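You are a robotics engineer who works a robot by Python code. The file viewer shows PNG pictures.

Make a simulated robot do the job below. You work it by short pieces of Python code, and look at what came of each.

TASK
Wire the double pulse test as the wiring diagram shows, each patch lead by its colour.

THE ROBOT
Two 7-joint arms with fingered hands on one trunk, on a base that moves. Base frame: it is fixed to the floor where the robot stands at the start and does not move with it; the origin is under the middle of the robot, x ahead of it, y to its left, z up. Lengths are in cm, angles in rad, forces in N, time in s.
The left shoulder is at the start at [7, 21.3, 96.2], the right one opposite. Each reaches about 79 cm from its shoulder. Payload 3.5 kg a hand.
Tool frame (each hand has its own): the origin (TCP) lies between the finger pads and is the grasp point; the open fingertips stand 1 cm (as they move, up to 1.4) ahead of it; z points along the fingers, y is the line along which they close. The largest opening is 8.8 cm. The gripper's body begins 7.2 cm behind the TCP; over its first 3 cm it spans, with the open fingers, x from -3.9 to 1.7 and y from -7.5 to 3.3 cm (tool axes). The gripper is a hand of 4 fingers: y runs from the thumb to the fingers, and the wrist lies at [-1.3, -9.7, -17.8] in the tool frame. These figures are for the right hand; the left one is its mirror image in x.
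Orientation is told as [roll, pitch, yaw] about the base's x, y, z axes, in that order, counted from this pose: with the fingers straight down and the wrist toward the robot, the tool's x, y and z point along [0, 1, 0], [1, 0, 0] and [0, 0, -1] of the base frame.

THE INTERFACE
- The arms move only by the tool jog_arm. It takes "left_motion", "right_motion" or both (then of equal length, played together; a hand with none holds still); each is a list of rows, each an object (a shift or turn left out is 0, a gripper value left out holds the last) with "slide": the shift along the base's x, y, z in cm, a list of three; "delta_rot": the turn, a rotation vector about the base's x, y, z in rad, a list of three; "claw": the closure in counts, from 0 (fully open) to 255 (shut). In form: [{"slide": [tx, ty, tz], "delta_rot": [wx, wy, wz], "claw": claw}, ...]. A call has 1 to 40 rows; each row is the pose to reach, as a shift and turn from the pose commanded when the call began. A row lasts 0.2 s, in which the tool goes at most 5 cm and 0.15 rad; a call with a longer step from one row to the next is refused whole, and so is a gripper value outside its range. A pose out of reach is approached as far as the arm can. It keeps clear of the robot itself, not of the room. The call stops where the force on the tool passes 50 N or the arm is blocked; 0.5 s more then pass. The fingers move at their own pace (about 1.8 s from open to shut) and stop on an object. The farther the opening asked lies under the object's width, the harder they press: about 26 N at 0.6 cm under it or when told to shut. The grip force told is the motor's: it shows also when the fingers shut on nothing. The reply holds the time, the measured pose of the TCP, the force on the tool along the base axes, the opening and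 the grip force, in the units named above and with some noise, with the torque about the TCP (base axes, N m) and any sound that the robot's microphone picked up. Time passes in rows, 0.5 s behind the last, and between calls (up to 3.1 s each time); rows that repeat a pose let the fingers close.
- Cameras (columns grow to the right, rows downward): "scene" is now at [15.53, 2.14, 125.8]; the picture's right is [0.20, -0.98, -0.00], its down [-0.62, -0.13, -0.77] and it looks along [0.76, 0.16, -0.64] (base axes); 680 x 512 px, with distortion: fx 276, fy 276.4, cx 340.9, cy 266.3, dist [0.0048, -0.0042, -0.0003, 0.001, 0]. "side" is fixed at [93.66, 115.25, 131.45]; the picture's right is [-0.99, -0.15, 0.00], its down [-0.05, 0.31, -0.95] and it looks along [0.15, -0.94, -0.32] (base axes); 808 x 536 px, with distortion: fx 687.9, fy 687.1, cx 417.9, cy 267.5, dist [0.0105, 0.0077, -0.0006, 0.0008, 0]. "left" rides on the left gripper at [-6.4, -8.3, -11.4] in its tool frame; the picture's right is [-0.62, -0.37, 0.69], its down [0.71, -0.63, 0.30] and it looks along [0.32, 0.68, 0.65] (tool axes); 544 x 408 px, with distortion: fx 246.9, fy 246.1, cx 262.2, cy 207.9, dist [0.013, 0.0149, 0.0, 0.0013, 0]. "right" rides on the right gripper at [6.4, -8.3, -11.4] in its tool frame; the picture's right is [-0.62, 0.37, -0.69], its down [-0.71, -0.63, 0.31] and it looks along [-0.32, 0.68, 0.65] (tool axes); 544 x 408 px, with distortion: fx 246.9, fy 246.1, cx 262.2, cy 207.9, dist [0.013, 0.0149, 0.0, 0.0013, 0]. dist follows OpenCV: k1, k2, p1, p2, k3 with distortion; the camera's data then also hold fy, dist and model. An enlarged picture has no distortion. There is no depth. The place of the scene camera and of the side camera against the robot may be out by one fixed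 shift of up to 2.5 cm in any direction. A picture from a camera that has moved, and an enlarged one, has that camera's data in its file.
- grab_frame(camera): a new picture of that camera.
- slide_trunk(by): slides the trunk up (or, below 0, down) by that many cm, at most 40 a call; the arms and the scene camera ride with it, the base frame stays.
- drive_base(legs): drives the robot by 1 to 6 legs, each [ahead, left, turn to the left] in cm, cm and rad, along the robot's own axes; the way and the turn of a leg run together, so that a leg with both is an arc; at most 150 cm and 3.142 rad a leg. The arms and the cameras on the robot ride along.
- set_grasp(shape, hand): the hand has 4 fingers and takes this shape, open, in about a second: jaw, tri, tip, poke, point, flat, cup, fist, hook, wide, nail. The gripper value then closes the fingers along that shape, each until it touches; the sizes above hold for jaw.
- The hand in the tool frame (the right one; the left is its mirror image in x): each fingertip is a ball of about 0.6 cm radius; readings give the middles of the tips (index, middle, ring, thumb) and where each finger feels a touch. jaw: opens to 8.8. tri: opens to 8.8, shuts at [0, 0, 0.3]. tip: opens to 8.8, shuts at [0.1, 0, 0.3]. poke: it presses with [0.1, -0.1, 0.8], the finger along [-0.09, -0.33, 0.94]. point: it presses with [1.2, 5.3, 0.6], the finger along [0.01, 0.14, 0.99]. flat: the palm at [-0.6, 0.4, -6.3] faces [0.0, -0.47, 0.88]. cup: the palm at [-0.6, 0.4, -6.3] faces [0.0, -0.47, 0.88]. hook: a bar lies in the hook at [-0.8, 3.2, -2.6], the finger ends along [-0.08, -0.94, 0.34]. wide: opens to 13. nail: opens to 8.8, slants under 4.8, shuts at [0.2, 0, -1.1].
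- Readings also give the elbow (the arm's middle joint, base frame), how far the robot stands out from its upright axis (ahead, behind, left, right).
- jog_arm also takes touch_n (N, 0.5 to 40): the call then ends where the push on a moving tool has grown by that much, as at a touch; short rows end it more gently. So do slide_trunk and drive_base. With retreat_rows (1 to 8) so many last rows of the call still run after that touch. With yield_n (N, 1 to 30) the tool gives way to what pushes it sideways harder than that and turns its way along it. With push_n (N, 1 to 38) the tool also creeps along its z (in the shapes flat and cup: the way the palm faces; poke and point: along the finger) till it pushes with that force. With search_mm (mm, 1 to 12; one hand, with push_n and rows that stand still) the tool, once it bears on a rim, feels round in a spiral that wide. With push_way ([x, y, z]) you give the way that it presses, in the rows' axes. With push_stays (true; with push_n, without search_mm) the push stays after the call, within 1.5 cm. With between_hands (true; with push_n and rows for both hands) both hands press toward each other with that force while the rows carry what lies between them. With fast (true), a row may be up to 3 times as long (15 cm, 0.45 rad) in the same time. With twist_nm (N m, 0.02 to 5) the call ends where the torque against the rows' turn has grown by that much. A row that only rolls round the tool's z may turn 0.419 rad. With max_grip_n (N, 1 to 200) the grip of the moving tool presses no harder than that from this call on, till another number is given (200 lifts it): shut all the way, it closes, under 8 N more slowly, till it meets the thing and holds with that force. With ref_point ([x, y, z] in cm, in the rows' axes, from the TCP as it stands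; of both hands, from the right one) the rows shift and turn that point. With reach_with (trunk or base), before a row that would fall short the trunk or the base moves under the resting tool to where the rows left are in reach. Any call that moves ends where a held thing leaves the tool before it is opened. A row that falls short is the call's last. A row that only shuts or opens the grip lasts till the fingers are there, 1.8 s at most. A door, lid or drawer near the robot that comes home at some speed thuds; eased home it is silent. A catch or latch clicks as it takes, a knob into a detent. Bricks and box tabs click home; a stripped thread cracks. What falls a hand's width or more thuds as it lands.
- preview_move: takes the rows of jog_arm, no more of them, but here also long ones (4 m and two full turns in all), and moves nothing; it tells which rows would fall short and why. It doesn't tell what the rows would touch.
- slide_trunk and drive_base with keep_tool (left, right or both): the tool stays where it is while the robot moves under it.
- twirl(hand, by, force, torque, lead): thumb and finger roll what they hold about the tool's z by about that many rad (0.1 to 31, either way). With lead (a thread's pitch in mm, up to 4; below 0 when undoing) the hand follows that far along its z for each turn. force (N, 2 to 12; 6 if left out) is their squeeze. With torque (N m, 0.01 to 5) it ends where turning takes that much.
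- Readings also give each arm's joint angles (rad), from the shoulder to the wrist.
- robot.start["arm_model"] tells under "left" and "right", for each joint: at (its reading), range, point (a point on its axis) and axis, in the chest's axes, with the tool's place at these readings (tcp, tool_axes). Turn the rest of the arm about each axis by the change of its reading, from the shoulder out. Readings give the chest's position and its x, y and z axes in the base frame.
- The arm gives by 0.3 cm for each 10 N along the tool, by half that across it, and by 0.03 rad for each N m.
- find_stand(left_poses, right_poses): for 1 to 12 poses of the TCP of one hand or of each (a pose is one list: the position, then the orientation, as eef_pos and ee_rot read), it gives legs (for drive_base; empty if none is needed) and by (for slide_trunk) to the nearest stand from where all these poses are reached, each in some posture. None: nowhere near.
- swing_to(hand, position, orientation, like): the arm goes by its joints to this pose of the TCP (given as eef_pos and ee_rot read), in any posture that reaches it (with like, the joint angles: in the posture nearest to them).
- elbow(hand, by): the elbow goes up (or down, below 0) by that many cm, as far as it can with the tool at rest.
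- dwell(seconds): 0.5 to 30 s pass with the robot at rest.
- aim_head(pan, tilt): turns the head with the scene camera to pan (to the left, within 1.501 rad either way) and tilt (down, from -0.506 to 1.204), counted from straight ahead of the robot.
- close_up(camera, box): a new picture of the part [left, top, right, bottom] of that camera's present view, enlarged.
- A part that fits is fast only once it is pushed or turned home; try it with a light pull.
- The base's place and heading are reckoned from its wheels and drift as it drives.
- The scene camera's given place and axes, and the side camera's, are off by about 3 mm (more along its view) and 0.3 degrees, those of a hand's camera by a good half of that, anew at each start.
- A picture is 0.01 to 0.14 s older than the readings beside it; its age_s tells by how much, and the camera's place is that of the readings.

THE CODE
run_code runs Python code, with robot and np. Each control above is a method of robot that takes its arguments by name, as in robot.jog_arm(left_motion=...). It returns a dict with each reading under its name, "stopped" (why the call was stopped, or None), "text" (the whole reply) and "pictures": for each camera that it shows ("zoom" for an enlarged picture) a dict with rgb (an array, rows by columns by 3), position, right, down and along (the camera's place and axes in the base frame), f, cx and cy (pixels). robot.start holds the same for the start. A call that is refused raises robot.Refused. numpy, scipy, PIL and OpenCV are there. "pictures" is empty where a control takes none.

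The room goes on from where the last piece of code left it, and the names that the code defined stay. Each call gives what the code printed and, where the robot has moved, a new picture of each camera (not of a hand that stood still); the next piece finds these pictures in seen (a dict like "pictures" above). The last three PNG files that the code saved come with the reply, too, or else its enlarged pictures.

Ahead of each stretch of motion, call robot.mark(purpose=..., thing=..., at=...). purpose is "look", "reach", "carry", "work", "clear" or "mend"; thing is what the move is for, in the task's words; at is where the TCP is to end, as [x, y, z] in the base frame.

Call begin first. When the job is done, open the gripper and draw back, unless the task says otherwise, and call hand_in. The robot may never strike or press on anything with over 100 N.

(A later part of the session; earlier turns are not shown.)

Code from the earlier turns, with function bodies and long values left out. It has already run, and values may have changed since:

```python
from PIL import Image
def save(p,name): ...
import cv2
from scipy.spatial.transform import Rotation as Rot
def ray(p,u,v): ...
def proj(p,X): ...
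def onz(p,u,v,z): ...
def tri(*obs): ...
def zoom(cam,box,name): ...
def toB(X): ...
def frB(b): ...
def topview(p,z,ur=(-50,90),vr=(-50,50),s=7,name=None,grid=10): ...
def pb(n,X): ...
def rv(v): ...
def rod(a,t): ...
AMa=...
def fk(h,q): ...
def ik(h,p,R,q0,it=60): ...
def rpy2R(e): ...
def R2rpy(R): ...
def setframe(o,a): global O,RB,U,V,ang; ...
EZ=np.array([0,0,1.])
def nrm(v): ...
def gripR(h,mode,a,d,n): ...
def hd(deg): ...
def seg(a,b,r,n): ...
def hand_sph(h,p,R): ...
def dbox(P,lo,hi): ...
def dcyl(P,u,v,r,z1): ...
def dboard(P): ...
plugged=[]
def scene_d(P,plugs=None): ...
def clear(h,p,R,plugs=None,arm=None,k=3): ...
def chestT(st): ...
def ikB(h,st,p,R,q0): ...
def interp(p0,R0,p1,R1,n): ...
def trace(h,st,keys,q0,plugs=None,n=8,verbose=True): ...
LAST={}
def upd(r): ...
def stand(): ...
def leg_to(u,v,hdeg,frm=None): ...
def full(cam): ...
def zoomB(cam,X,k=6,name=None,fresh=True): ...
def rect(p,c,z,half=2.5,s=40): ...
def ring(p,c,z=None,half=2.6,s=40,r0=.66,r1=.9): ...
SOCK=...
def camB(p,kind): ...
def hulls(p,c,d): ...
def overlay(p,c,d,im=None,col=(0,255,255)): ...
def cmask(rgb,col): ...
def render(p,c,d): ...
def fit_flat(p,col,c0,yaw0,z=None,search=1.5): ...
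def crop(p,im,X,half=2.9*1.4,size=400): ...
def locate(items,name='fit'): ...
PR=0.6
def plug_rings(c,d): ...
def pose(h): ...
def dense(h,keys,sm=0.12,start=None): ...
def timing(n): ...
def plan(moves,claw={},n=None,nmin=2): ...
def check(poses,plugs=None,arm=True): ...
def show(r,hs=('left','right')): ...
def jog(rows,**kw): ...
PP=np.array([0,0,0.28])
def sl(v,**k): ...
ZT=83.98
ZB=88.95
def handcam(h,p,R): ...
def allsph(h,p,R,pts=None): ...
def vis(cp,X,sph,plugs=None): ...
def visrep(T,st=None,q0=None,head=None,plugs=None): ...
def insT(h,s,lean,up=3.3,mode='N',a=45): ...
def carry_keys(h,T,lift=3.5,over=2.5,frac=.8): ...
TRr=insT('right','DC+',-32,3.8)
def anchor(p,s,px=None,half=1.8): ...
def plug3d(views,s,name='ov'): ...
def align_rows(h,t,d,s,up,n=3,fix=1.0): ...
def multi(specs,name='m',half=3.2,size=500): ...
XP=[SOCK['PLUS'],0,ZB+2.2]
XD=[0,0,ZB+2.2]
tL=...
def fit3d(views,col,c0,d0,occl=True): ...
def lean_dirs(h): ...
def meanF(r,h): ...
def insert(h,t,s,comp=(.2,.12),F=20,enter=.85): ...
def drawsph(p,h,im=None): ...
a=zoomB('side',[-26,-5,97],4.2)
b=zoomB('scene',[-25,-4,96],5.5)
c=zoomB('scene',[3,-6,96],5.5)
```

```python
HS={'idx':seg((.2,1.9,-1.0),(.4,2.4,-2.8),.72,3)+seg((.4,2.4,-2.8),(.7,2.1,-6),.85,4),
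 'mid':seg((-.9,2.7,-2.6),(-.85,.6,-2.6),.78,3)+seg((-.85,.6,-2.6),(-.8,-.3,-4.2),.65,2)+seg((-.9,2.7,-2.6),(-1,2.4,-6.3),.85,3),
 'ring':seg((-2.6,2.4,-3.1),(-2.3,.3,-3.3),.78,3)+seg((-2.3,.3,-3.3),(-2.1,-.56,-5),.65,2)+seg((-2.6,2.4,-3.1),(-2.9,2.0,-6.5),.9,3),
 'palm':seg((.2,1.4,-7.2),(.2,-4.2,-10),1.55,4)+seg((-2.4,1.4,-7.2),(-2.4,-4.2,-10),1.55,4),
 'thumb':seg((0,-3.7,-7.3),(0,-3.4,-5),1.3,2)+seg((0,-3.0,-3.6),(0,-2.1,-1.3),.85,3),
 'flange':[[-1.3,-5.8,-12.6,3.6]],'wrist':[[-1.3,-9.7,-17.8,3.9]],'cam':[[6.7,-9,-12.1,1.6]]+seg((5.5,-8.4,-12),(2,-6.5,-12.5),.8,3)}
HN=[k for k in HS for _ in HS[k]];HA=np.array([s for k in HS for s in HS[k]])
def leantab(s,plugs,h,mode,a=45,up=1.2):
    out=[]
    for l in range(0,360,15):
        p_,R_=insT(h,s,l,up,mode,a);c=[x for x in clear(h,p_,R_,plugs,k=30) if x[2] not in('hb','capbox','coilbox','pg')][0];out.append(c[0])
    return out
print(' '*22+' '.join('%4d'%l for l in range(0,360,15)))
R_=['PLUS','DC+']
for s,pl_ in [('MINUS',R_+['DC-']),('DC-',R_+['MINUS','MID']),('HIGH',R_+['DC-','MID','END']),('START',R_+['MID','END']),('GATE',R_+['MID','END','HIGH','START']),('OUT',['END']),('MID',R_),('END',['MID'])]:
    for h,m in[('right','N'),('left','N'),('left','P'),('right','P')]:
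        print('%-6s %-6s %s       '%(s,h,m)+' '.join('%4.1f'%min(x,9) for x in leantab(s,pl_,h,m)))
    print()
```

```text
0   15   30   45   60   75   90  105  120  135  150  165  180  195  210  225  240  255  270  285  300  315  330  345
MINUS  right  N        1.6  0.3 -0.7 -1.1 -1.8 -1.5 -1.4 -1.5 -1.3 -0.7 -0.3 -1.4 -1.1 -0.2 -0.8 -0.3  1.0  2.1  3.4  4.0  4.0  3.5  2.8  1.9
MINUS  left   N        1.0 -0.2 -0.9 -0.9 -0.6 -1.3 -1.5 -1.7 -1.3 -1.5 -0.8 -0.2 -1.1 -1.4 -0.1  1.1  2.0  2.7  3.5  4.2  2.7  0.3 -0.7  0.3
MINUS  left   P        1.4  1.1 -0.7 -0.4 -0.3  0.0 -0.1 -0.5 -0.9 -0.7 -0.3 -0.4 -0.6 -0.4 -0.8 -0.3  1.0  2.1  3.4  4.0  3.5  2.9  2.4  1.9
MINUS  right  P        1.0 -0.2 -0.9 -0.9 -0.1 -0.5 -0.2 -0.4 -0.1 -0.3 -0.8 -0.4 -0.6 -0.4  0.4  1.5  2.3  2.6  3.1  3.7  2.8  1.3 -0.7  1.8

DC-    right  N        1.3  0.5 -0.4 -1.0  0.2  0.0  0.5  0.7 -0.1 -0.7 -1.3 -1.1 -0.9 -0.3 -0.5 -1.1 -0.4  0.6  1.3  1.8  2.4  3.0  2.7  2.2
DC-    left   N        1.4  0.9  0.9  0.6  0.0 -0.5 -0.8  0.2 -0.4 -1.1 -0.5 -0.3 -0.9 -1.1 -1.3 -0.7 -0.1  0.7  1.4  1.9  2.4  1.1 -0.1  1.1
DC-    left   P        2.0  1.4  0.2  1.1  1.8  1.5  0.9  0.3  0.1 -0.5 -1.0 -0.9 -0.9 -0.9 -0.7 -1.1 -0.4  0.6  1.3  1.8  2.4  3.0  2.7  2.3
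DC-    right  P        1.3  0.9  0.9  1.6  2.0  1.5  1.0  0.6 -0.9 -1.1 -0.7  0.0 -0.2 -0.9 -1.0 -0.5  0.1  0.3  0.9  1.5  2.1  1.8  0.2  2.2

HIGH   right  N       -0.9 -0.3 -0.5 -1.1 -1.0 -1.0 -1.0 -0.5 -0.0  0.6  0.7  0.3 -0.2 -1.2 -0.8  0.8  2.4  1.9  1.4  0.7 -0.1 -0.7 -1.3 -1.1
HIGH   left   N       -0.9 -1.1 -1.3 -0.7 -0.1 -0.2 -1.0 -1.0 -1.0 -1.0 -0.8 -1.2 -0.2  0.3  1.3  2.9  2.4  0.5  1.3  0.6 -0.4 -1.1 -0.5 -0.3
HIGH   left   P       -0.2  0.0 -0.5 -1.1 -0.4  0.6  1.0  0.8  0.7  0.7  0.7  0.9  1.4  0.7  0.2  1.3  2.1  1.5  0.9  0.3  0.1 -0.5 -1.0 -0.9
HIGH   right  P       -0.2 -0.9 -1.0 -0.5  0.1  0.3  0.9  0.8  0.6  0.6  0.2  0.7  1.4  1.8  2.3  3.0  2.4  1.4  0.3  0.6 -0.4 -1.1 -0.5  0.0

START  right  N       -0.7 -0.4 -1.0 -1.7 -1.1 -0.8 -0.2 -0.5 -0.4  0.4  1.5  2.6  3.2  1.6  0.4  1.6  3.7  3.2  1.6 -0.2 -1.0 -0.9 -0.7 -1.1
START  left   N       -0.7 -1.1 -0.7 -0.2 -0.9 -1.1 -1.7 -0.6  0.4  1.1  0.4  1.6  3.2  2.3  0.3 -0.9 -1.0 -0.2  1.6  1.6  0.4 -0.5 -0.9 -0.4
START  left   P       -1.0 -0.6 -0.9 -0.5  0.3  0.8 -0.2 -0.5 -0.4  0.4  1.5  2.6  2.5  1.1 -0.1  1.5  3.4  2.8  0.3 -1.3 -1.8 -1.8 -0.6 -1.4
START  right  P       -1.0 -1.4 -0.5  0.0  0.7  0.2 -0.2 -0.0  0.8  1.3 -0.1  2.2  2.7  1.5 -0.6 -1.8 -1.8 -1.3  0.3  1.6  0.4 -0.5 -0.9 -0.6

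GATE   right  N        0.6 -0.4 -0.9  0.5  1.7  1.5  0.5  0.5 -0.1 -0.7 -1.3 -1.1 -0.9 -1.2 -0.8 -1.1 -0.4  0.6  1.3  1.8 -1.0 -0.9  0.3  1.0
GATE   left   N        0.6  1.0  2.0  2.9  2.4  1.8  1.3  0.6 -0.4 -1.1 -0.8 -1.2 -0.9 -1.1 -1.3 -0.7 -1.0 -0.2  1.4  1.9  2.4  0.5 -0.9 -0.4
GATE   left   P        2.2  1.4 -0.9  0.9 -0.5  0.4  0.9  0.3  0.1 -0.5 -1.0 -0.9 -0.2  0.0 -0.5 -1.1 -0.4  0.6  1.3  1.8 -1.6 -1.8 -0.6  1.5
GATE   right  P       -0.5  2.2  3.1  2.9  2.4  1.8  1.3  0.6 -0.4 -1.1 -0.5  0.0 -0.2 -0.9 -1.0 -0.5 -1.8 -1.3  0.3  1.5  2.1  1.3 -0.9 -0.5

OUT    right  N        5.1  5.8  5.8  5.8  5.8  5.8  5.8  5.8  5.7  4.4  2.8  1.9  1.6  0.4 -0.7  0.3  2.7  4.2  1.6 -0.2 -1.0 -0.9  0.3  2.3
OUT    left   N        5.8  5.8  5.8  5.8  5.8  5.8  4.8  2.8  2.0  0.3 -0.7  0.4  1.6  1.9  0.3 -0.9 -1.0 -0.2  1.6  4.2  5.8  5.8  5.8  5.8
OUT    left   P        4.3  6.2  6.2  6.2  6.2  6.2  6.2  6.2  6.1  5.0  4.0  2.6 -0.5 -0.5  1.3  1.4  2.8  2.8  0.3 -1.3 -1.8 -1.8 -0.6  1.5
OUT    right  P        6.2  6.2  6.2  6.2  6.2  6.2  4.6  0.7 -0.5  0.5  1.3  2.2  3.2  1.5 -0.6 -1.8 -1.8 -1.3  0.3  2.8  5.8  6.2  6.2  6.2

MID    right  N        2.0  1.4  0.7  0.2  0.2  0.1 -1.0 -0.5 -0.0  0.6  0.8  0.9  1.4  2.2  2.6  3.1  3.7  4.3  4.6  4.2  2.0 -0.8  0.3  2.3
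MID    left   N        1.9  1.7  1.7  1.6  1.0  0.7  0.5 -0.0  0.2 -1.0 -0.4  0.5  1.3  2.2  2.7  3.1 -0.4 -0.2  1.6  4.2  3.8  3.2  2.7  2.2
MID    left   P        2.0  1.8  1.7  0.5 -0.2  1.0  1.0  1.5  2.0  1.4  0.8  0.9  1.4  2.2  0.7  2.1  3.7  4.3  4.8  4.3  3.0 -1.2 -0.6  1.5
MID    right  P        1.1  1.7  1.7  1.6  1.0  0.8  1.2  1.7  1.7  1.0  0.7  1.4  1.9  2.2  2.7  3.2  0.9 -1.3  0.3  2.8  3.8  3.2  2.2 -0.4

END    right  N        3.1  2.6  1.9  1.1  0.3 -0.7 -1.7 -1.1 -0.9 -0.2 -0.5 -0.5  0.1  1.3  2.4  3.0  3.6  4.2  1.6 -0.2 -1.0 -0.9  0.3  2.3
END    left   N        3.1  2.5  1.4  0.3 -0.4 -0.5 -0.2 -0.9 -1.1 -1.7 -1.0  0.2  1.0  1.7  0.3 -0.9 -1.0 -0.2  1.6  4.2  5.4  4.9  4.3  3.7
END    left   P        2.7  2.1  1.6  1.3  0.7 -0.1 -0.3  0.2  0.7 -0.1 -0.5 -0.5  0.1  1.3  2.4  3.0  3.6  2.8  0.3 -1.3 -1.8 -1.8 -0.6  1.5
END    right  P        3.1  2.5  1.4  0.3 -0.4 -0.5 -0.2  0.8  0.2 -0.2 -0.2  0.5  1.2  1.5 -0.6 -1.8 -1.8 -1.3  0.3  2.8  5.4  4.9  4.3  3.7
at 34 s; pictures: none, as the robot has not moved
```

```python
_scene_d=scene_d
def scene_d(P,plugs=None):
    D=_scene_d(P,[])
    for s in (plugged if plugs is None else plugs): D['plug'+s]=np.minimum(dcyl(P,SOCK[s],0,.65,ZB+2.8),dcyl(P,SOCK[s],0,.35,ZB+4.3))
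    return D
plugged=['PLUS','DC+']
print(' '*22+' '.join('%4d'%l for l in range(0,360,15)))
R_=['PLUS','DC+']
for s,pl_ in [('MINUS',R_+['DC-']),('DC-',R_+['MINUS','MID']),('HIGH',R_+['DC-','MID','END']),('START',R_+['MID','END']),('GATE',R_+['MID','END','HIGH','START'])]:
    for h,a in[('right',52),('right',60),('left',52),('left',60)]:
        print('%-6s %-6s %s      '%(s,h,a)+' '.join('%4.1f'%min(x,9) for x in leantab(s,pl_,h,'N',a,1.8)))
    print()
for a in(45,50,52,55,58,60):
    R1=gripR('right','N',a,hd(180),EZ);p1=np.array([-8.3,14,ZT+.75])-R1@PP;c,r_=hand_sph('right',p1,R1)
    print(a,{k:round(float((c[:,2]-r_-ZT)[np.array(HN)==k].min()),1) for k in HS},clear('right',p1,R1))
```

```text
0   15   30   45   60   75   90  105  120  135  150  165  180  195  210  225  240  255  270  285  300  315  330  345
MINUS  right  52       1.6  0.9  0.1 -1.1 -1.3 -0.5 -0.8 -0.5  0.1  0.2  0.3  0.2  0.7  1.3  1.7  1.3  1.6  2.4  3.4  4.0  3.9  3.3  2.9  2.3
MINUS  right  60       1.5  0.9  0.1 -0.6 -0.6 -0.2 -0.4 -0.1  0.8  0.7  0.6  0.7  1.2  1.7  2.4  1.9  1.9  2.5  3.3  3.9  3.7  3.2  2.7  2.1
MINUS  left   52       1.2  0.4  0.2  0.3 -0.1 -0.5 -1.0 -1.3 -0.5 -0.8 -0.5  0.7  0.7  0.2  0.3  1.2  2.1  2.7  3.5  4.1  4.0  3.4  2.8  2.1
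MINUS  left   60       1.2  0.8  0.7  0.9  0.5  0.3 -0.6 -0.6 -0.4 -0.3 -0.2  0.7  1.6  0.7  0.6  1.3  2.2  2.8  3.5  4.0  3.8  3.2  2.7  2.0

DC-    right  52       1.7  0.9  0.2  0.3  0.9  1.2  1.4  0.8  0.1 -0.3 -1.1 -0.7 -0.5 -0.1  0.6 -0.1  0.0  0.8  1.2  1.7  2.3  2.9  3.0  2.4
DC-    right  60       1.8  1.0  0.3  0.6  1.2  1.5  1.4  0.8  0.1 -0.2 -1.1 -0.5 -0.2  0.4  1.1  0.5  0.3  0.7  1.2  1.6  2.2  2.7  3.0  2.4
DC-    left   52       2.0  1.8  2.0  1.5  1.1  0.4  0.2  0.3  0.0 -0.1  0.6 -0.1 -0.5 -0.7 -1.1 -0.3  0.1  0.8  1.4  1.8  2.2  2.8  3.0  2.5
DC-    left   60       2.2  2.2  2.4  2.1  1.4  1.1  0.4  0.4  0.3  0.5  1.1  0.4 -0.2 -0.5 -1.1 -0.2  0.1  0.8  1.4  1.7  2.1  2.6  3.0  2.5

HIGH   right  52      -0.4 -0.1  0.2 -0.3 -0.5 -0.3  0.2  0.4  1.1  1.5  1.5  1.4  1.7  2.0  2.4  2.8  2.3  1.8  1.4  0.8  0.1 -0.3 -1.1 -0.7
HIGH   right  60      -0.2  0.4  0.3 -0.0 -0.1  0.0  0.4  1.0  1.4  1.9  1.8  1.8  2.1  2.5  2.9  2.6  2.1  1.7  1.4  0.8  0.1 -0.2 -1.1 -0.5
HIGH   left   52      -0.4 -0.7 -1.1 -0.3  0.1  0.6  0.2 -0.3 -0.5 -0.3  0.2  0.9  1.7  1.4  2.0  2.9  2.3  1.7  1.2  0.8  0.0 -0.0  0.6 -0.1
HIGH   left   60      -0.2 -0.5 -1.1 -0.2  0.1  0.8  0.4  0.0 -0.1 -0.0  0.3  1.0  1.8  2.4  2.7  2.7  2.2  1.6  1.2  0.7  0.3  0.5  1.1  0.4

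START  right  52       0.4  0.2 -0.9 -0.9 -0.6 -0.1  0.4  0.6  0.6  1.0  1.7  2.5  3.1  3.6  4.2  4.1  3.6  3.2  2.8  1.9  1.2  0.4 -0.4 -0.4
START  right  60       1.0  0.3 -0.3 -0.2  0.0  0.7  1.0  1.2  1.0  1.2  1.7  2.3  2.9  3.5  4.1  4.0  3.5  3.1  2.7  1.9  1.4  0.5 -0.1  0.0
START  left   52       0.4 -0.4 -0.4  0.2 -0.1 -0.9 -0.9 -0.6  0.5  1.1  1.9  2.6  3.1  3.6  2.0  1.2  1.2  2.2  2.6  1.8  1.0  0.6  1.1  0.5
START  left   60       1.0  0.0 -0.1  0.5  0.7 -0.1 -0.3 -0.2  0.5  1.2  1.8  2.4  3.0  3.5  3.6  3.1  3.5  3.0  2.5  1.8  1.3  1.3  1.8  1.1

GATE   right  52       2.2  2.3  2.6  2.8  2.3  1.8  1.4  0.8  0.1 -0.3 -1.1 -0.7 -0.4 -0.1  0.6 -0.0  0.0  0.8  1.2  1.7  1.4  1.2  2.0  2.1
GATE   right  60       3.4  3.6  3.1  2.6  2.1  1.7  1.4  0.8  0.1 -0.2 -1.1 -0.5 -0.2  0.4  1.1  0.5  0.3  0.7  1.2  1.6  2.2  2.7  3.3  3.1
GATE   left   52       2.2  2.1  2.7  2.9  2.3  1.7  1.2  0.8  0.0 -0.0  0.6 -0.1 -0.4 -0.7 -1.1 -0.3  0.1  0.8  1.4  1.8  2.3  2.8  2.6  2.3
GATE   left   60       3.4  3.1  3.3  2.7  2.2  1.6  1.2  0.7  0.3  0.5  1.1  0.4 -0.2 -0.5 -1.1 -0.2  0.1  0.8  1.4  1.7  2.1  2.6  3.1  3.6

45 {'idx': 0.8, 'mid': 2.6, 'ring': 4.1, 'palm': 4.3, 'thumb': 1.0, 'flange': 7.2, 'wrist': 10.6, 'cam': 3.2} [(0.4, 'mid', 'capbox'), (0.8, 'idx', 'table'), (1.0, 'idx', 'hb')]
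50 {'idx': 0.7, 'mid': 2.4, 'ring': 4.0, 'palm': 3.9, 'thumb': 0.9, 'flange': 6.4, 'wrist': 9.5, 'cam': 2.0} [(0.5, 'mid', 'capbox'), (0.7, 'idx', 'table'), (0.9, 'idx', 'hb')]
52 {'idx': 0.7, 'mid': 2.4, 'ring': 4.0, 'palm': 3.6, 'thumb': 0.9, 'flange': 6.1, 'wrist': 9.0, 'cam': 1.5} [(0.5, 'mid', 'capbox'), (0.7, 'idx', 'table'), (0.9, 'mid', 'hb')]
55 {'idx': 0.6, 'mid': 2.3, 'ring': 3.9, 'palm': 3.3, 'thumb': 0.8, 'flange': 5.6, 'wrist': 8.3, 'cam': 0.8} [(0.6, 'idx', 'table'), (0.6, 'mid', 'capbox'), (0.7, 'mid', 'hb')]
58 {'idx': 0.5, 'mid': 2.2, 'ring': 3.8, 'palm': 3.0, 'thumb': 0.7, 'flange': 5.1, 'wrist': 7.5, 'cam': 0.0} [(0.0, 'cam', 'table'), (0.7, 'mid', 'hb'), (0.7, 'ring', 'capbox')]
60 {'idx': 0.5, 'mid': 2.1, 'ring': 3.8, 'palm': 2.8, 'thumb': 0.7, 'flange': 4.7, 'wrist': 7.0, 'cam': -0.5} [(-0.5, 'cam', 'table'), (0.7, 'mid', 'hb'), (0.7, 'ring', 'capbox')]
at 34 s; pictures: none, as the robot has not moved
```

```python
o=locate([('scene','yellow',(3.8,-6.9),180),('right','yellow',(3.8,-6.9),180,3)])
p=zoomB('scene',[6,-4,ZT+2],5);im=rect(p,[6,-4],ZB,half=8,s=50).copy();im2=rect(p,[6,-4],ZT,half=8,s=50).copy()
for I in(im,im2):
    for v in(-2,-3,-4): y=int((4-v)*50);cv2.line(I,(0,y),(120,y),(255,0,0),1);cv2.putText(I,str(v),(125,y),0,.5,(255,0,0))
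Image.fromarray(np.hstack([im,im2])).save('a.png')
```

```text
scene yellow [ 3.681 -7.121 84.58 ] 180.3 0.97
right yellow [ 3.82  -6.994 84.58 ] 179.5 0.96
at 34 s; pictures: fit.png, a.png
```

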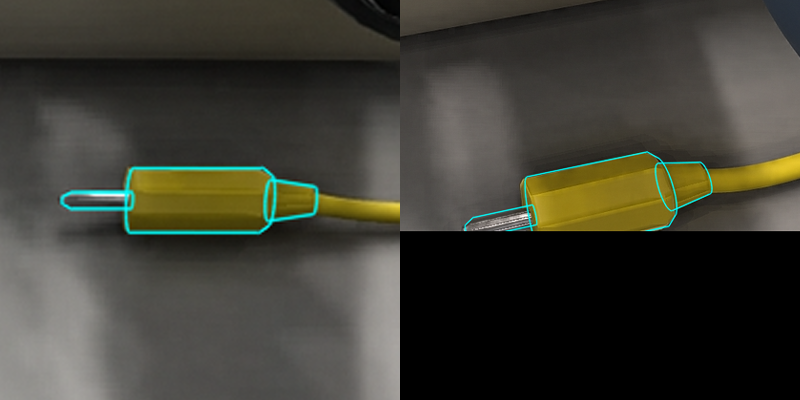

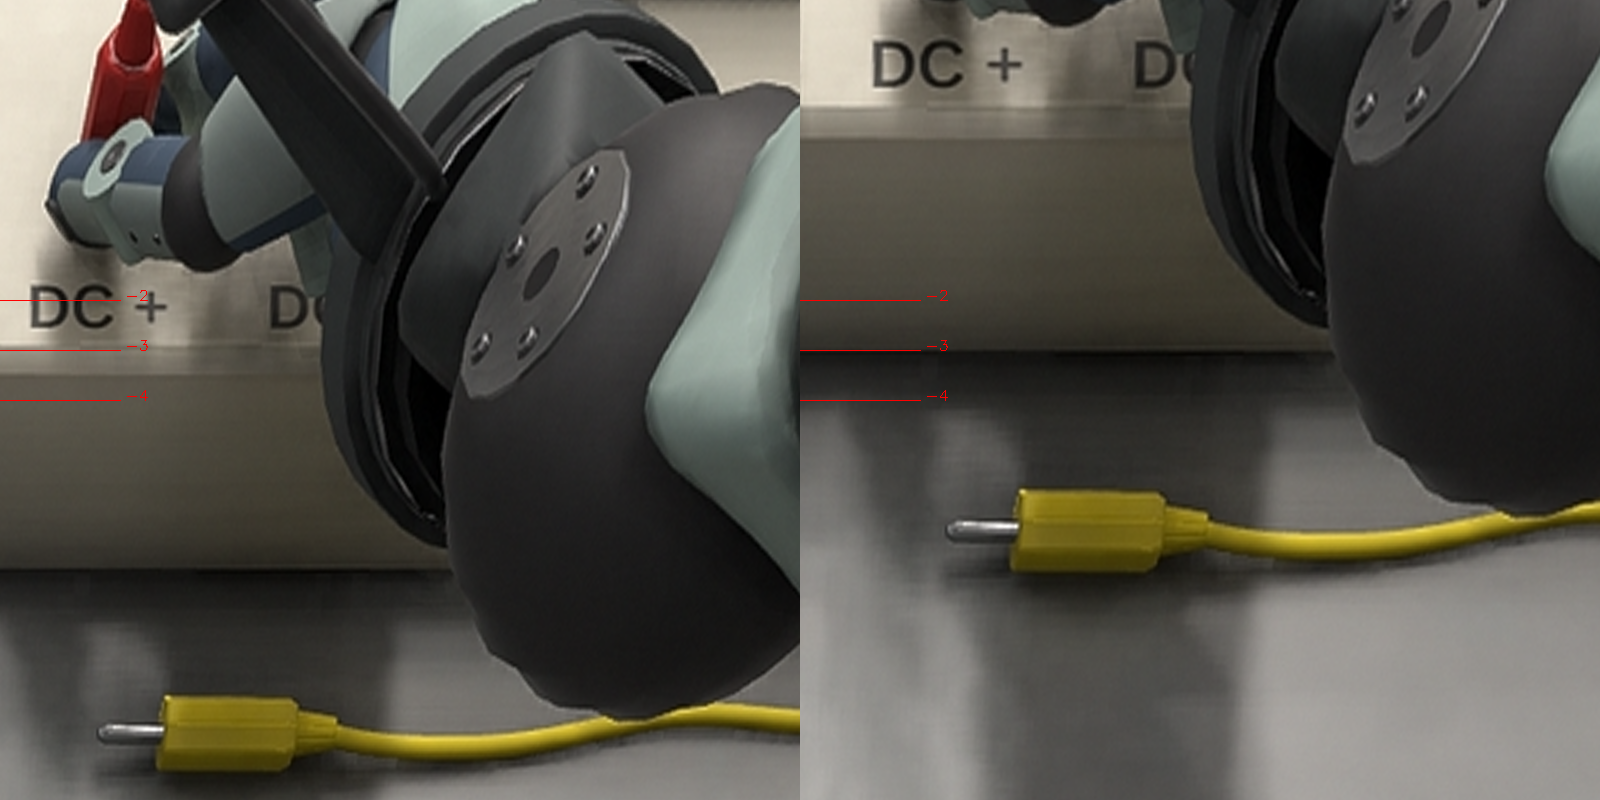

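```python
RY=gripR('left','N',45,hd(178),EZ);cY=np.array([3.75,-7.05,ZT+PR])
for st in[(2,-59,90,116),(5,-60,90,116),(2,-60,80,116),(0,-58,90,116)]:
    print(st);q,_=trace('left',st,[((-5,-14,100),gripR('left','N',5,hd(178),EZ)),(cY+[.7,-.2,.4],RY),((-30,-17,88),gripR('left','N',45,hd(190),EZ))],LAST['left_joint angles'])
    trace('right',st,[((17,-10,118),pose('right')[1]),((14,-9,85),gripR('right','N',45,hd(8),EZ))],LAST['right_joint angles'])
```

```text
(2, -59, 90, 116)
left [ -5. -14. 100.] ok [2.49 0.12 0.87 2.19 0.92 0.11 0.28] elbow [-21. -32. 138.] [(14.1, 'idx', 'plugDC+'), (14.3, 'idx', 'hb'), (14.5, 'idx', 'capbox')]
left [ 4.45 -7.25 84.98] [True, True, True, True, True, False, False, False] [ 1.64 -0.38  0.98  1.11  1.46  0.42 -0.35] elbow [ -6. -25. 116.] [(0.5, 'mid', 'hb'), (0.8, 'idx', 'table'), (2.5, 'wrist', 'board')]
left [-30. -17.  88.] [False, False, False, True, True, True, True, True] [1.99 0.08 0.45 2.18 1.41 0.44 0.38] elbow [-20. -24. 126.] [(3.9, 'idx', 'table'), (10.9, 'idx', 'capbox'), (14.2, 'palm', 'plugPLUS')]
right [ 17. -10. 118.] ok [2.9  0.75 0.74 2.29 0.8  0.14 0.69] elbow [ 42. -44. 138.] [(12.0, 'flange', 'board'), (29.3, 'ring', 'hb'), (29.7, 'idx', 'module')]
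right [14. -9. 85.] ok [ 1.89 -0.38  0.58  1.68  1.29  0.28  0.07] elbow [ 11. -26. 122.] [(0.9, 'idx', 'table'), (2.4, 'mid', 'hb'), (7.9, 'thumb', 'board')]
(5, -60, 90, 116)
left [ -5. -14. 100.] ok [2.5  0.21 0.8  2.2  0.88 0.14 0.18] elbow [-20. -34. 138.] [(14.1, 'idx', 'plugDC+'), (14.3, 'idx', 'hb'), (14.5, 'idx', 'capbox')]
left [ 4.45 -7.25 84.98] [True, True, True, True, True, True, False, False] [ 1.65 -0.38  0.92  1.11  1.46  0.38 -0.33] elbow [ -3. -26. 116.] [(0.5, 'mid', 'hb'), (0.8, 'idx', 'table'), (2.5, 'wrist', 'board')]
left [-30. -17.  88.] [False, False, True, True, True, True, True, True] [2.   0.2  0.42 2.14 1.38 0.53 0.25] elbow [-21. -25. 126.] [(3.9, 'idx', 'table'), (10.9, 'idx', 'capbox'), (14.2, 'palm', 'plugPLUS')]
right [ 17. -10. 118.] ok [2.82 0.65 0.82 2.25 0.82 0.16 0.77] elbow [ 43. -43. 139.] [(12.0, 'flange', 'board'), (29.3, 'ring', 'hb'), (29.7, 'idx', 'module')]
right [14. -9. 85.] ok [ 1.81 -0.38  0.67  1.52  1.38  0.3  -0.04] elbow [ 14. -26. 120.] [(0.9, 'idx', 'table'), (2.4, 'mid', 'hb'), (7.2, 'upper', 'board')]
(2, -60, 80, 116)
left [ -5. -14. 100.] ok [2.54 0.28 0.76 2.32 0.97 0.14 0.34] elbow [-21. -30. 139.] [(14.1, 'idx', 'plugDC+'), (14.3, 'idx', 'hb'), (14.5, 'idx', 'capbox')]
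left [ 4.45 -7.25 84.98] [True, True, True, True, True, True, False, False] [ 1.72 -0.38  0.74  1.18  1.46  0.16 -0.15] elbow [ -0. -25. 118.] [(0.5, 'mid', 'hb'), (0.7, 'fore', 'board'), (0.8, 'idx', 'table')]
left [-30. -17.  88.] [False, True, True, True, True, True, True, True] [2.   0.23 0.32 2.29 1.42 0.49 0.5 ] elbow [-19. -21. 126.] [(3.9, 'idx', 'table'), (10.9, 'idx', 'capbox'), (14.2, 'palm', 'plugPLUS')]
right [ 17. -10. 118.] ok [2.7  0.56 0.86 2.11 0.66 0.13 0.64] elbow [ 40. -46. 139.] [(12.0, 'flange', 'board'), (29.3, 'ring', 'hb'), (29.7, 'idx', 'module')]
right [14. -9. 85.] ok [ 1.72 -0.38  0.83  1.37  1.43  0.48 -0.28] elbow [ 16. -28. 118.] [(0.9, 'idx', 'table'), (2.4, 'mid', 'hb'), (4.7, 'upper', 'board')]
(0, -58, 90, 116)
left [ -5. -14. 100.] ok [2.49 0.07 0.93 2.18 0.95 0.09 0.34] elbow [-21. -31. 139.] [(14.1, 'idx', 'plugDC+'), (14.3, 'idx', 'hb'), (14.5, 'idx', 'capbox')]
left [ 4.45 -7.25 84.98] [True, True, True, True, False, False, False, False] [ 1.64 -0.38  1.02  1.13  1.46  0.44 -0.35] elbow [ -8. -24. 116.] [(0.5, 'mid', 'hb'), (0.8, 'idx', 'table'), (2.5, 'wrist', 'board')]
left [-30. -17.  88.] [False, False, False, False, True, True, True, True] [ 1.99 -0.01  0.48  2.21  1.42  0.38  0.47] elbow [-20. -23. 126.] [(3.9, 'idx', 'table'), (10.9, 'idx', 'capbox'), (14.2, 'palm', 'plugPLUS')]
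right [ 17. -10. 118.] ok [2.96 0.83 0.69 2.32 0.82 0.12 0.64] elbow [ 42. -45. 136.] [(12.0, 'flange', 'board'), (29.3, 'ring', 'hb'), (29.7, 'idx', 'module')]
right [14. -9. 85.] ok [ 1.93 -0.38  0.53  1.78  1.25  0.3   0.15] elbow [  9. -25. 123.] [(0.9, 'idx', 'table'), (2.4, 'mid', 'hb'), (7.9, 'thumb', 'board')]
at 34 s; pictures: none, as the robot has not moved
```

```python
def margin(h,q): m=AMa[h]['rng'];return float(np.minimum(q-m[:,0],m[:,1]-q).min())
def ikbest(h,st,p,R,q0,it=25):
    "IK, then slide along the elbow's freedom away from the joint limits"
    t,C=chestT(st);pc,Rc=C.T@(p-t),C.T@R;q,ok=ik(h,pc,Rc,q0);m=AMa[h]['rng']
    if ok:
        for k in range(it):
            pp,RR_,pts,axs=fk(h,q);J=np.vstack([np.cross(axs,pp-pts).T/25,axs.T]);nv=np.linalg.svd(J)[2][-1]
            g=1/(q-m[:,0]+.02)**2-1/(m[:,1]-q+.02)**2;s_=g@nv
            q2,ok2=ik(h,pc,Rc,q+nv*np.sign(s_)*.08*(1-k/it),8)
            if ok2 and margin(h,q2)>margin(h,q)-1e-4:q=q2
    return q,ok,fk(h,q)[2]@C.T+t
qp=np.array([1.95,-.3,.5,2.0,1.3,.3,.45])
for z in(108,116,127):
  for hdg in(80,90,100):
    for v in(-68,-60):
        line=[]
        for u in(0,5,10,15,20):
            q,ok,pts=ikbest('left',(u,v,hdg,z),cY+[.7,-.2,.4],RY,qp,10);c=[x for x in clear('left',cY+[.7,-.2,.4],RY,None,pts,k=20) if x[2]=='board'][0]
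            line.append('%5.2f/%4.1f'%(margin('left',q),c[0]) if ok else '    --    ')
        print(z,hdg,v,line)
```

```text
108 80 -68 ['    --    ', '    --    ', ' 0.12/-2.1', ' 0.22/-2.3', ' 0.31/-2.4']
108 80 -60 ['    --    ', '    --    ', ' 0.08/-2.0', ' 0.16/-2.3', ' 0.24/-2.7']
108 90 -68 ['    --    ', ' 0.10/ 2.1', '    --    ', ' 0.10/-2.2', ' 0.19/-2.3']
108 90 -60 ['    --    ', '    --    ', '    --    ', ' 0.07/-2.5', ' 0.16/-2.6']
108 100 -68 ['    --    ', '    --    ', ' 0.08/ 2.1', ' 0.09/ 2.1', ' 0.10/-0.6']
108 100 -60 ['    --    ', '    --    ', '    --    ', '    --    ', ' 0.07/-2.5']
116 80 -68 [' 0.14/ 2.1', ' 0.02/-0.3', ' 0.11/-2.4', ' 0.21/-2.5', ' 0.30/-2.6']
116 80 -60 ['    --    ', '    --    ', ' 0.06/-2.6', ' 0.14/-2.8', ' 0.22/-3.1']
116 90 -68 ['    --    ', ' 0.11/ 2.1', ' 0.11/ 2.1', ' 0.11/-1.3', ' 0.19/-2.1']
116 90 -60 [' 0.09/ 2.1', '    --    ', '    --    ', ' 0.05/-2.7', ' 0.14/-2.8']
116 100 -68 ['    --    ', '    --    ', ' 0.05/ 2.1', ' 0.12/ 2.1', ' 0.10/ 1.3']
116 100 -60 ['    --    ', ' 0.07/ 2.2', ' 0.11/ 2.1', '    --    ', ' 0.07/-1.9']
127 80 -68 ['    --    ', ' 0.19/ 2.1', ' 0.11/ 0.8', ' 0.18/-2.3', ' 0.32/-2.0']
127 80 -60 [' 0.14/ 2.1', '    --    ', ' 0.06/-2.6', ' 0.14/-2.9', ' 0.22/-2.9']
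127 90 -68 ['    --    ', '    --    ', ' 0.14/ 2.1', ' 0.15/ 2.1', ' 0.10/-1.7']
127 90 -60 ['    --    ', ' 0.13/ 2.1', ' 0.10/ 2.1', ' 0.08/-1.0', ' 0.16/-1.7']
127 100 -68 ['    --    ', '    --    ', '    --    ', '    --    ', ' 0.15/ 2.1']
127 100 -60 ['    --    ', '    --    ', ' 0.11/ 2.1', ' 0.12/ 2.1', ' 0.13/ 1.4']
at 34 s; pictures: none, as the robot has not moved
```

```python
st=stand()
for a,yw in[(10,185),(20,185),(20,195)]:
    RD=gripR('right','P',a,hd(178),EZ);RD2=gripR('right','P',a,hd(yw),EZ);print(a,yw)
    trace('right',st,[((4,-12,98),RD),(cY+[0,-.2,.4],RD),((-30,-17,85),RD2),((-5,-16,96),RD),((16,-9.5,85),gripR('right','N',45,hd(7),EZ))],LAST['right_joint angles'])
trace('left',st,[((-45,-15,103),gripR('left','N',0,hd(180),EZ)),((-30,-17,85),gripR('left','N',45,hd(186),EZ))],LAST['left_joint angles'])
```

```text
10 185
right [  4. -12.  98.] ok [ 2.42  0.35  0.47  1.95  0.43  0.13 -0.04] elbow [ 20. -39. 136.] [(10.9, 'fore', 'board'), (11.3, 'idx', 'plugDC+'), (11.5, 'idx', 'hb')]
right [ 3.75 -7.25 84.98] ok [ 1.99  0.26  0.43  1.63  0.27  0.25 -0.14] elbow [ 18. -32. 126.] [(0.5, 'mid', 'hb'), (1.3, 'idx', 'table'), (4.7, 'idx', 'plugDC+')]
right [-30. -17.  85.] ok [ 1.57 -0.38  1.24  1.08  1.01  0.46 -0.15] elbow [ -2. -33. 115.] [(1.3, 'idx', 'table'), (11.3, 'ring', 'capbox'), (15.2, 'ring', 'plugPLUS')]
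right [ -5. -16.  96.] ok [1.85 0.45 1.37 1.96 1.24 0.44 0.01] elbow [ 22. -32. 123.] [(9.2, 'upper', 'board'), (12.3, 'idx', 'table'), (13.0, 'idx', 'capbox')]
right [16.  -9.5 85. ] ok [ 1.7   0.31  0.88  1.56  1.3   0.78 -0.57] elbow [ 18. -30. 118.] [(0.9, 'idx', 'table'), (2.9, 'mid', 'hb'), (4.4, 'fore', 'board')]
20 185
right [  4. -12.  98.] ok [ 2.41  0.48  0.43  1.97  0.27  0.14 -0.08] elbow [ 24. -39. 134.] [(7.8, 'fore', 'board'), (11.3, 'idx', 'plugDC+'), (11.5, 'idx', 'hb')]
right [ 3.75 -7.25 84.98] ok [ 1.96  0.38  0.43  1.63  0.08  0.23 -0.19] elbow [ 21. -32. 124.] [(0.6, 'mid', 'hb'), (1.3, 'idx', 'table'), (2.0, 'fore', 'board')]
right [-30. -17.  85.] ok [ 1.79 -0.38  0.89  1.3   0.65  0.31  0.23] elbow [ -2. -33. 120.] [(1.3, 'idx', 'table'), (10.9, 'ring', 'capbox'), (14.7, 'palm', 'plugPLUS')]
right [ -5. -16.  96.] ok [2.22 0.39 0.79 2.06 0.59 0.35 0.13] elbow [ 21. -36. 132.] [(12.3, 'idx', 'table'), (12.8, 'mid', 'hb'), (13.1, 'idx', 'capbox')]
right [16.  -9.5 85. ] ok [ 1.91 -0.04  0.34  1.63  0.96  0.46 -0.26] elbow [  9. -31. 123.] [(0.9, 'idx', 'table'), (2.9, 'mid', 'hb'), (5.9, 'thumb', 'board')]
20 195
right [  4. -12.  98.] ok [ 2.41  0.48  0.43  1.97  0.27  0.14 -0.08] elbow [ 24. -39. 134.] [(7.8, 'fore', 'board'), (11.3, 'idx', 'plugDC+'), (11.5, 'idx', 'hb')]
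right [ 3.75 -7.25 84.98] ok [ 1.96  0.38  0.43  1.63  0.08  0.23 -0.19] elbow [ 21. -32. 124.] [(0.6, 'mid', 'hb'), (1.3, 'idx', 'table'), (2.0, 'fore', 'board')]
right [-30. -17.  85.] ok [ 1.83 -0.35  0.8   1.33  0.44  0.23  0.09] elbow [ -1. -33. 121.] [(1.3, 'idx', 'table'), (10.3, 'ring', 'capbox'), (14.2, 'palm', 'plugPLUS')]
right [ -5. -16.  96.] ok [2.28 0.33 0.7  2.07 0.5  0.34 0.17] elbow [ 19. -36. 133.] [(12.3, 'idx', 'table'), (12.8, 'mid', 'hb'), (13.1, 'idx', 'capbox')]
right [16.  -9.5 85. ] ok [ 1.93 -0.11  0.26  1.65  0.9   0.42 -0.2 ] elbow [  7. -31. 124.] [(0.9, 'idx', 'table'), (2.9, 'mid', 'hb'), (5.9, 'thumb', 'board')]
left [-45. -15. 103.] ok [ 2.75  0.85  0.25  1.91  0.62 -0.08 -0.72] elbow [-53. -49. 134.] [(19.3, 'idx', 'table'), (28.2, 'idx', 'capbox'), (30.6, 'idx', 'plugPLUS')]
left [-30. -17.  85.] ok [ 1.9  -0.27  0.47  1.7   1.26  0.2   0.16] elbow [-22. -32. 123.] [(0.9, 'idx', 'table'), (10.7, 'palm', 'capbox'), (14.4, 'palm', 'plugPLUS')]
at 34 s; pictures: none, as the robot has not moved
```

```python
def release(hs,claw=175,up=.75):
    return jog({h+'_motion':[sl([0,0,up*.55]),sl([0,0,up]),sl([0,0,up],claw=claw),sl([0,0,up],claw=claw)] for h in hs})
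def back(h,d=5): p_,R_=pose(h);return (p_-R_[:,2]*d+[0,0,.5],R_)
def go(moves,claw={},plugs=None,n=None,run=True,**kw):
    rows,ps_=plan(moves,claw,n=n);check(ps_,plugs);t=robot.preview_move(**rows)['text'].split('\n');print([l for l in t if 'fingertips' not in l])
    if run and t[0].startswith('every row'): return jog(rows,**kw)
robot.mark(purpose='clear',thing='red patch lead',at=list(frB(back('right')[0])))
r=release(['left','right'])
RD=gripR('right','P',10,hd(179),EZ);gY=cY+[0,-.2,0]
mv={'right':[back('right'),((4.5,-8.5,94),RD),(gY+[0,0,2.6]-RD@PP,RD)],'left':[back('left',6),((-44,-15,102),gripR('left','N',0,hd(183),EZ))]}
go(mv,run=False)
T=multi([('side',XD,6),('side',XP,6)])
```

```text
stopped: None t 36.2
left [-18.682  -0.271  89.54 ] F [-3.55  -0.077  6.6  ] w 2.43 g 11.5 tips [-0.28, 0.96, 0.13] [-0.4, -0.69, -0.12] elbow [-43. -33. 117.] q [1.688, 0.49, 0.785, 1.241, -0.099, -0.096, -0.276]
right [ 0.638 -0.585 89.59 ] F [ 2.489 -4.109  4.7  ] w 2.06 g 6.4 tips [0.14, 0.8, -0.02] [0.23, -0.51, -0.16] elbow [ 20. -32. 122.] q [1.88, 0.36, 0.616, 1.552, 0.195, 0.522, 0.374]
  > left_mean force: [-0.56, 0.46, 9.0]
  > left_touch: [[-0.28, 0.84, 0.26], -, -, [-0.41, -0.56, 0.22]]
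  > right_mean force: [-0.71, -1.27, 4.45]
  > right_touch: [[0.19, 0.59, 0.46], -, -, [0.27, -0.37, 0.2]]
  > left joints allow a turn about the tool's z of: [0.873, -1.396]
  > right joints allow a turn about the tool's z of: [1.396, -1.571]
right 11 rows; ik ok [(0.8, 'mid', 'hb', 10), (1.7, 'idx', 'plugDC+', 0), (3.6, 'fore', 'board', 0), (3.8, 'idx', 'table', 10)] q [ 2.07  0.27  0.43  1.66  0.27  0.21 -0.14] elbow [ 18. -33. 127.]
left 11 rows; ik ok [(1.3, 'idx', 'plugPLUS', 0), (1.7, 'thumb', 'capbox', 0), (2.5, 'idx', 'caps', 0), (6.3, 'ring', 'table', 0)] q [ 2.71  0.82  0.27  1.94  0.63 -0.01 -0.63] elbow [-52. -48. 134.]
['every row is in reach']
at 37 s; pictures: scene, right, left, side, m.png
```

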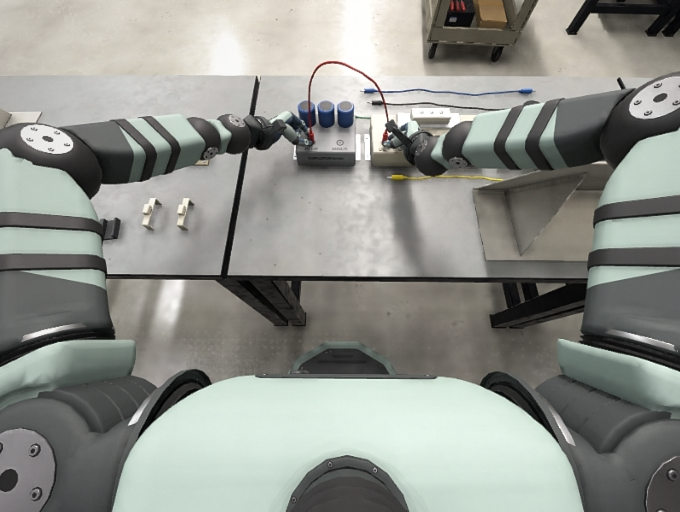

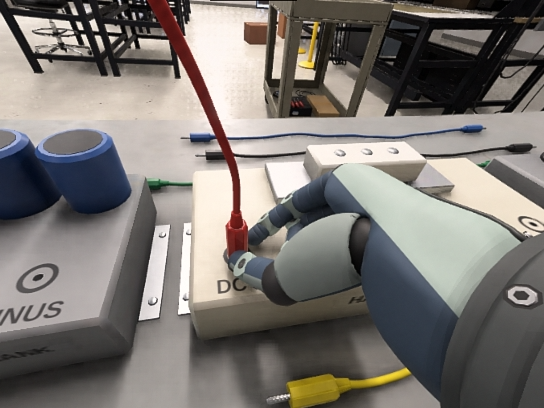

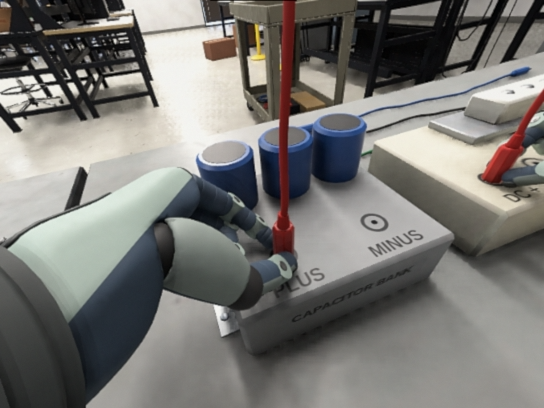

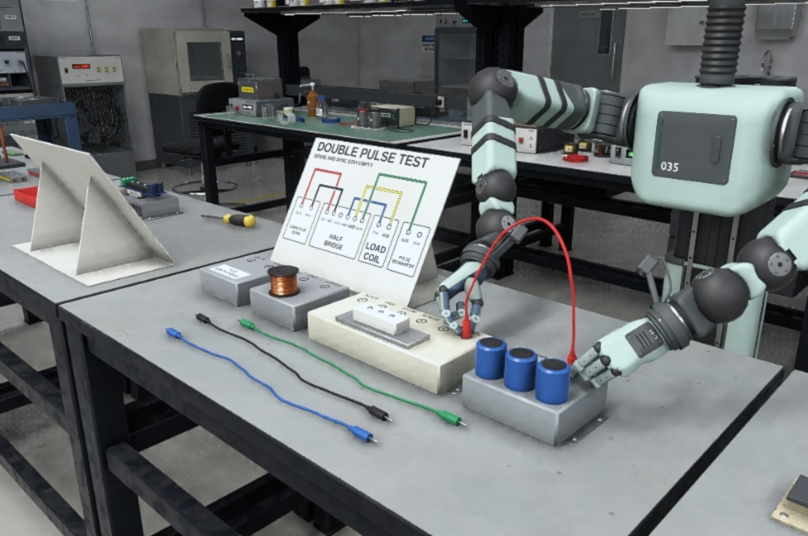

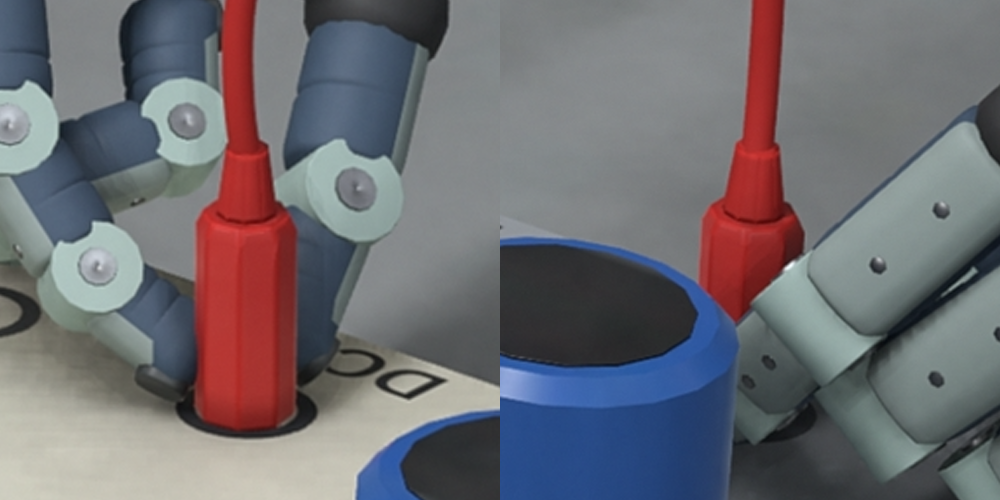

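```python
def upk(h,z): p_,R_=pose(h);return (p_+[0,0,z],R_)
def backup(h,d,z): p_,R_=back(h,d);return (p_+[0,0,z],R_)
mv={'right':[upk('right',1.6),backup('right',4,1.3),((4.5,-8.5,94.5),RD),(gY+[0,0,3.2]-RD@PP,RD)],'left':[upk('left',1.6),backup('left',5,1.3),((-44,-15,102),gripR('left','N',0,hd(183),EZ))]}
rows,ps_=plan(mv);check(ps_)
for h in('left','right'): rows[h+'_motion']=[sl([0,0,.9])]+rows[h+'_motion']
print([np.round(x['slide'],1) for x in rows['right_motion'][:4]])
t=robot.preview_move(**rows)['text'];print(t[:60])
robot.mark(purpose='reach',thing='yellow patch lead',at=list(frB(gY+[0,0,3])))
r=jog(rows)
o=locate([('right','yellow',(3.8,-7),180,3)]);T=multi([('side',XD,6),('scene',XP,6)])
```

```text
right 11 rows; ik ok [(1.0, 'idx', 'plugDC+', 0), (1.2, 'mid', 'hb', 10), (3.9, 'idx', 'module', 0), (4.2, 'fore', 'board', 1)] q [ 2.08  0.28  0.44  1.67  0.28  0.2  -0.14] elbow [ 18. -33. 128.]
left 11 rows; ik ok [(0.7, 'idx', 'plugPLUS', 0), (1.7, 'ring', 'capbox', 0), (2.1, 'mid', 'caps', 0), (6.6, 'ring', 'table', 0)] q [ 2.71  0.82  0.28  1.94  0.63 -0.01 -0.63] elbow [-52. -48. 134.]
[array([0. , 0. , 0.9]), array([ 0.1, -0.2,  1.6]), array([ 0.9, -2.1,  4.2]), array([ 0.8, -3.4,  4.7])]
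every row is in reach
left fingertips at the last pose, as n
stopped: None t 40.2
right [ 3.76  -7.311 87.82 ] F [ 0.415 -0.444  0.8  ] w 2.87 g 0.1 tips [-0.13, 2.06, 0.34] [0.05, -1.97, 0.17] elbow [ 18. -33. 128.] q [2.084, 0.26, 0.429, 1.667, 0.276, 0.195, -0.127]
left [-43.833 -14.875 101.57 ] F [-0.555  0.112  0.   ] w 2.69 g 0.0 tips [0.03, 1.98, 0.31] [0.01, -1.97, 0.33] elbow [-52. -48. 134.] q [2.709, 0.812, 0.26, 1.946, 0.616, -0.002, -0.623]
  > left joints allow a turn about the tool's z of: [3.84, -4.538]
  > right joints allow a turn about the tool's z of: [1.571, -1.92]
right yellow [ 3.651 -6.964 84.58 ] 180.9 0.29
at 40 s; pictures: scene, right, left, side, fit.png, m.png
```

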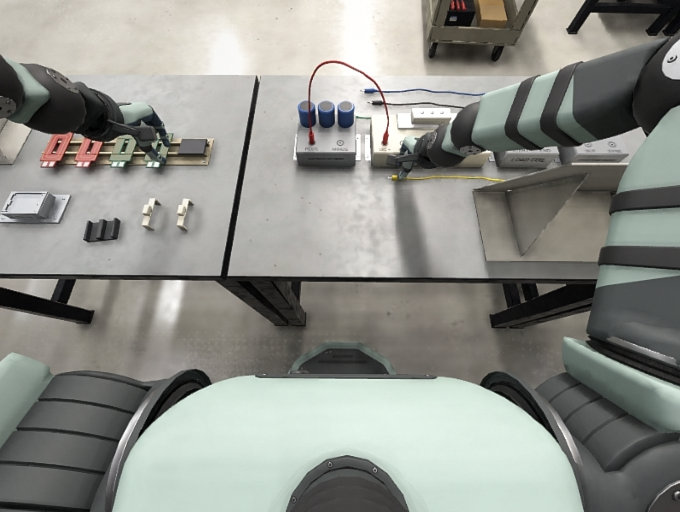

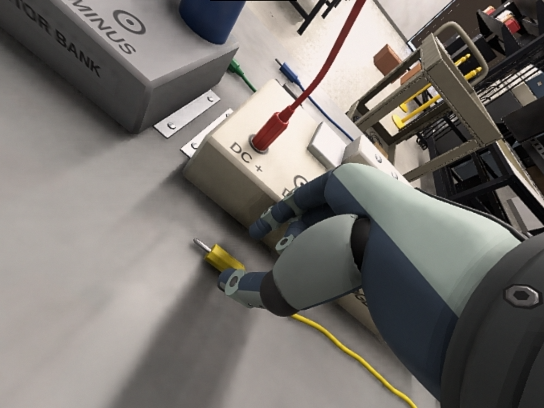

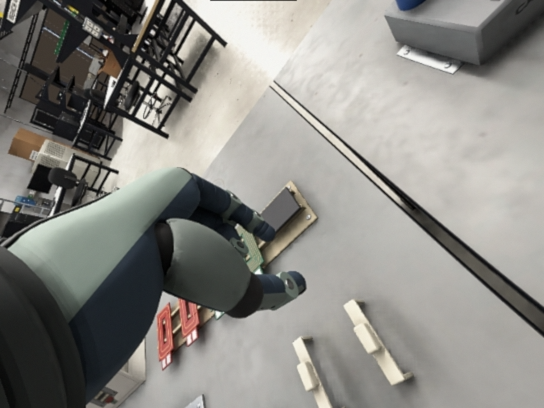

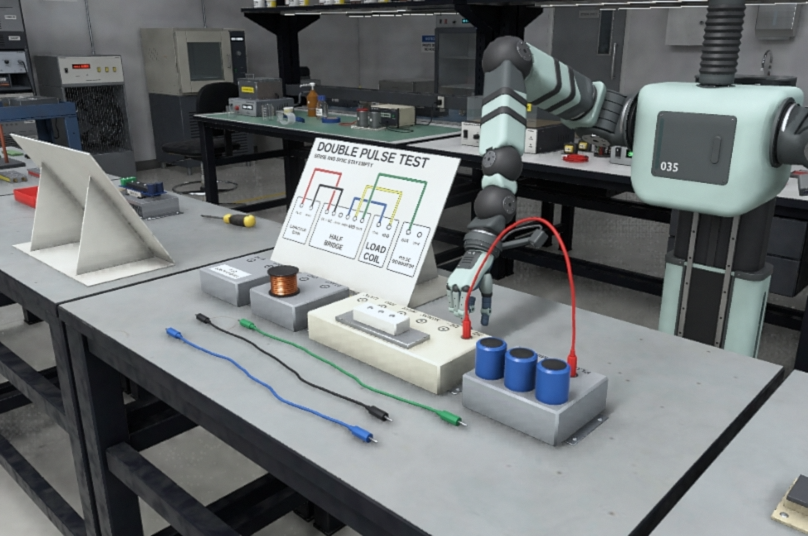

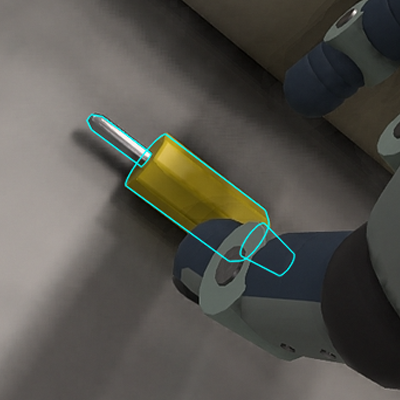

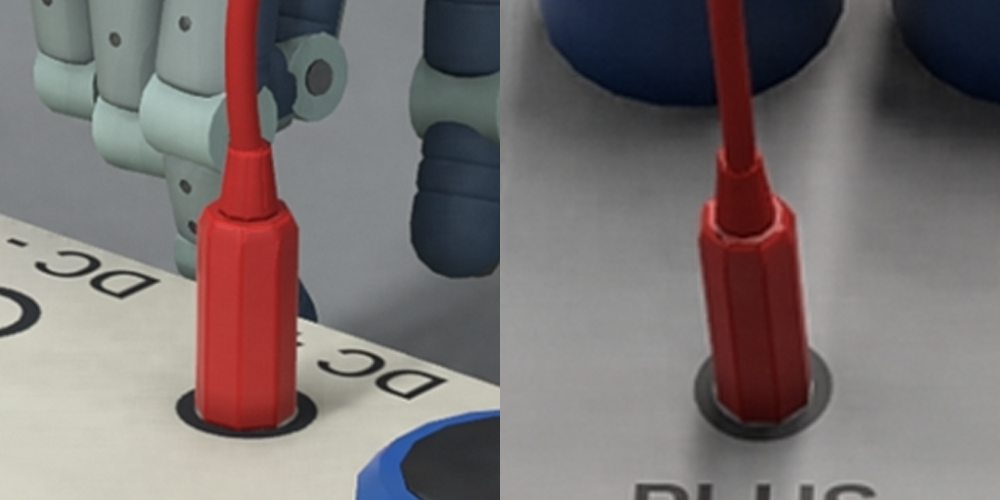

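```python
def grab(targets,n=4,wait=3,claw=255,touch=6):
    "targets: hand -> (pinch point, R). Down, then shut."
    rows,ps_=plan({h:[(np.array(g,float)-R_@PP,R_)] for h,(g,R_) in targets.items()},n=n)
    r=jog(rows,touch_n=touch)
    if r['stopped'] and 'row %d'%n not in r['stopped']: return r
    return jog({h+'_motion':[sl([0,0,0],claw=claw) for _ in range(wait+1)] for h in targets})
r=grab({'right':([3.75,-7.15,84.92],RD)})
if LAST['right_grip_force']>5:
    RD2=gripR('right','P',10,hd(188),EZ)
    robot.mark(purpose='carry',thing='yellow patch lead out from behind the diagram',at=list(frB([-29,-17,85.2])))
    p0=pose('right')[0]
    r=go({'right':[(p0+[-2.5,-1.2,1.2],RD),((-12,-13,86.6),gripR('right','P',10,hd(186),EZ)),((-26.5,-16.5,86.2),RD2),((-29,-17,85.3),RD2)]},n=14)
```

```text
stopped: None t 41.8
right [ 3.774 -6.989 85.29 ] F [ 0.249 -0.195  0.9  ] w 2.8 g 0.1 tips [-0.07, 1.88, 0.33] [0.05, -1.97, 0.17] elbow [ 18. -32. 126.] q [2.011, 0.25, 0.415, 1.625, 0.243, 0.237, -0.143]
  > right_touch: [[0.22, 3.63, -3.04], -, -, -]
  > right joints allow a turn about the tool's z of: [1.396, -1.92]
stopped: None t 44.1
right [ 3.747 -6.911 85.51 ] F [-0.277  0.056  4.7  ] w 0.93 g 4.5 tips [0.1, 0.62, 0.19] [0.12, -0.8, 0.1] elbow [ 18. -32. 126.] q [2.014, 0.251, 0.417, 1.625, 0.243, 0.232, -0.143]
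  > left_mean force: [-0.16, -0.13, -0.07]
  > right_mean force: [0.12, -0.04, 2.27]
  > right_touch: [[0.08, 0.37, 0.47], -, -, [-0.02, -0.54, 0.48]]
  > right joints allow a turn about the tool's z of: [1.396, -1.92]
at 44 s; pictures: scene, right, side
```

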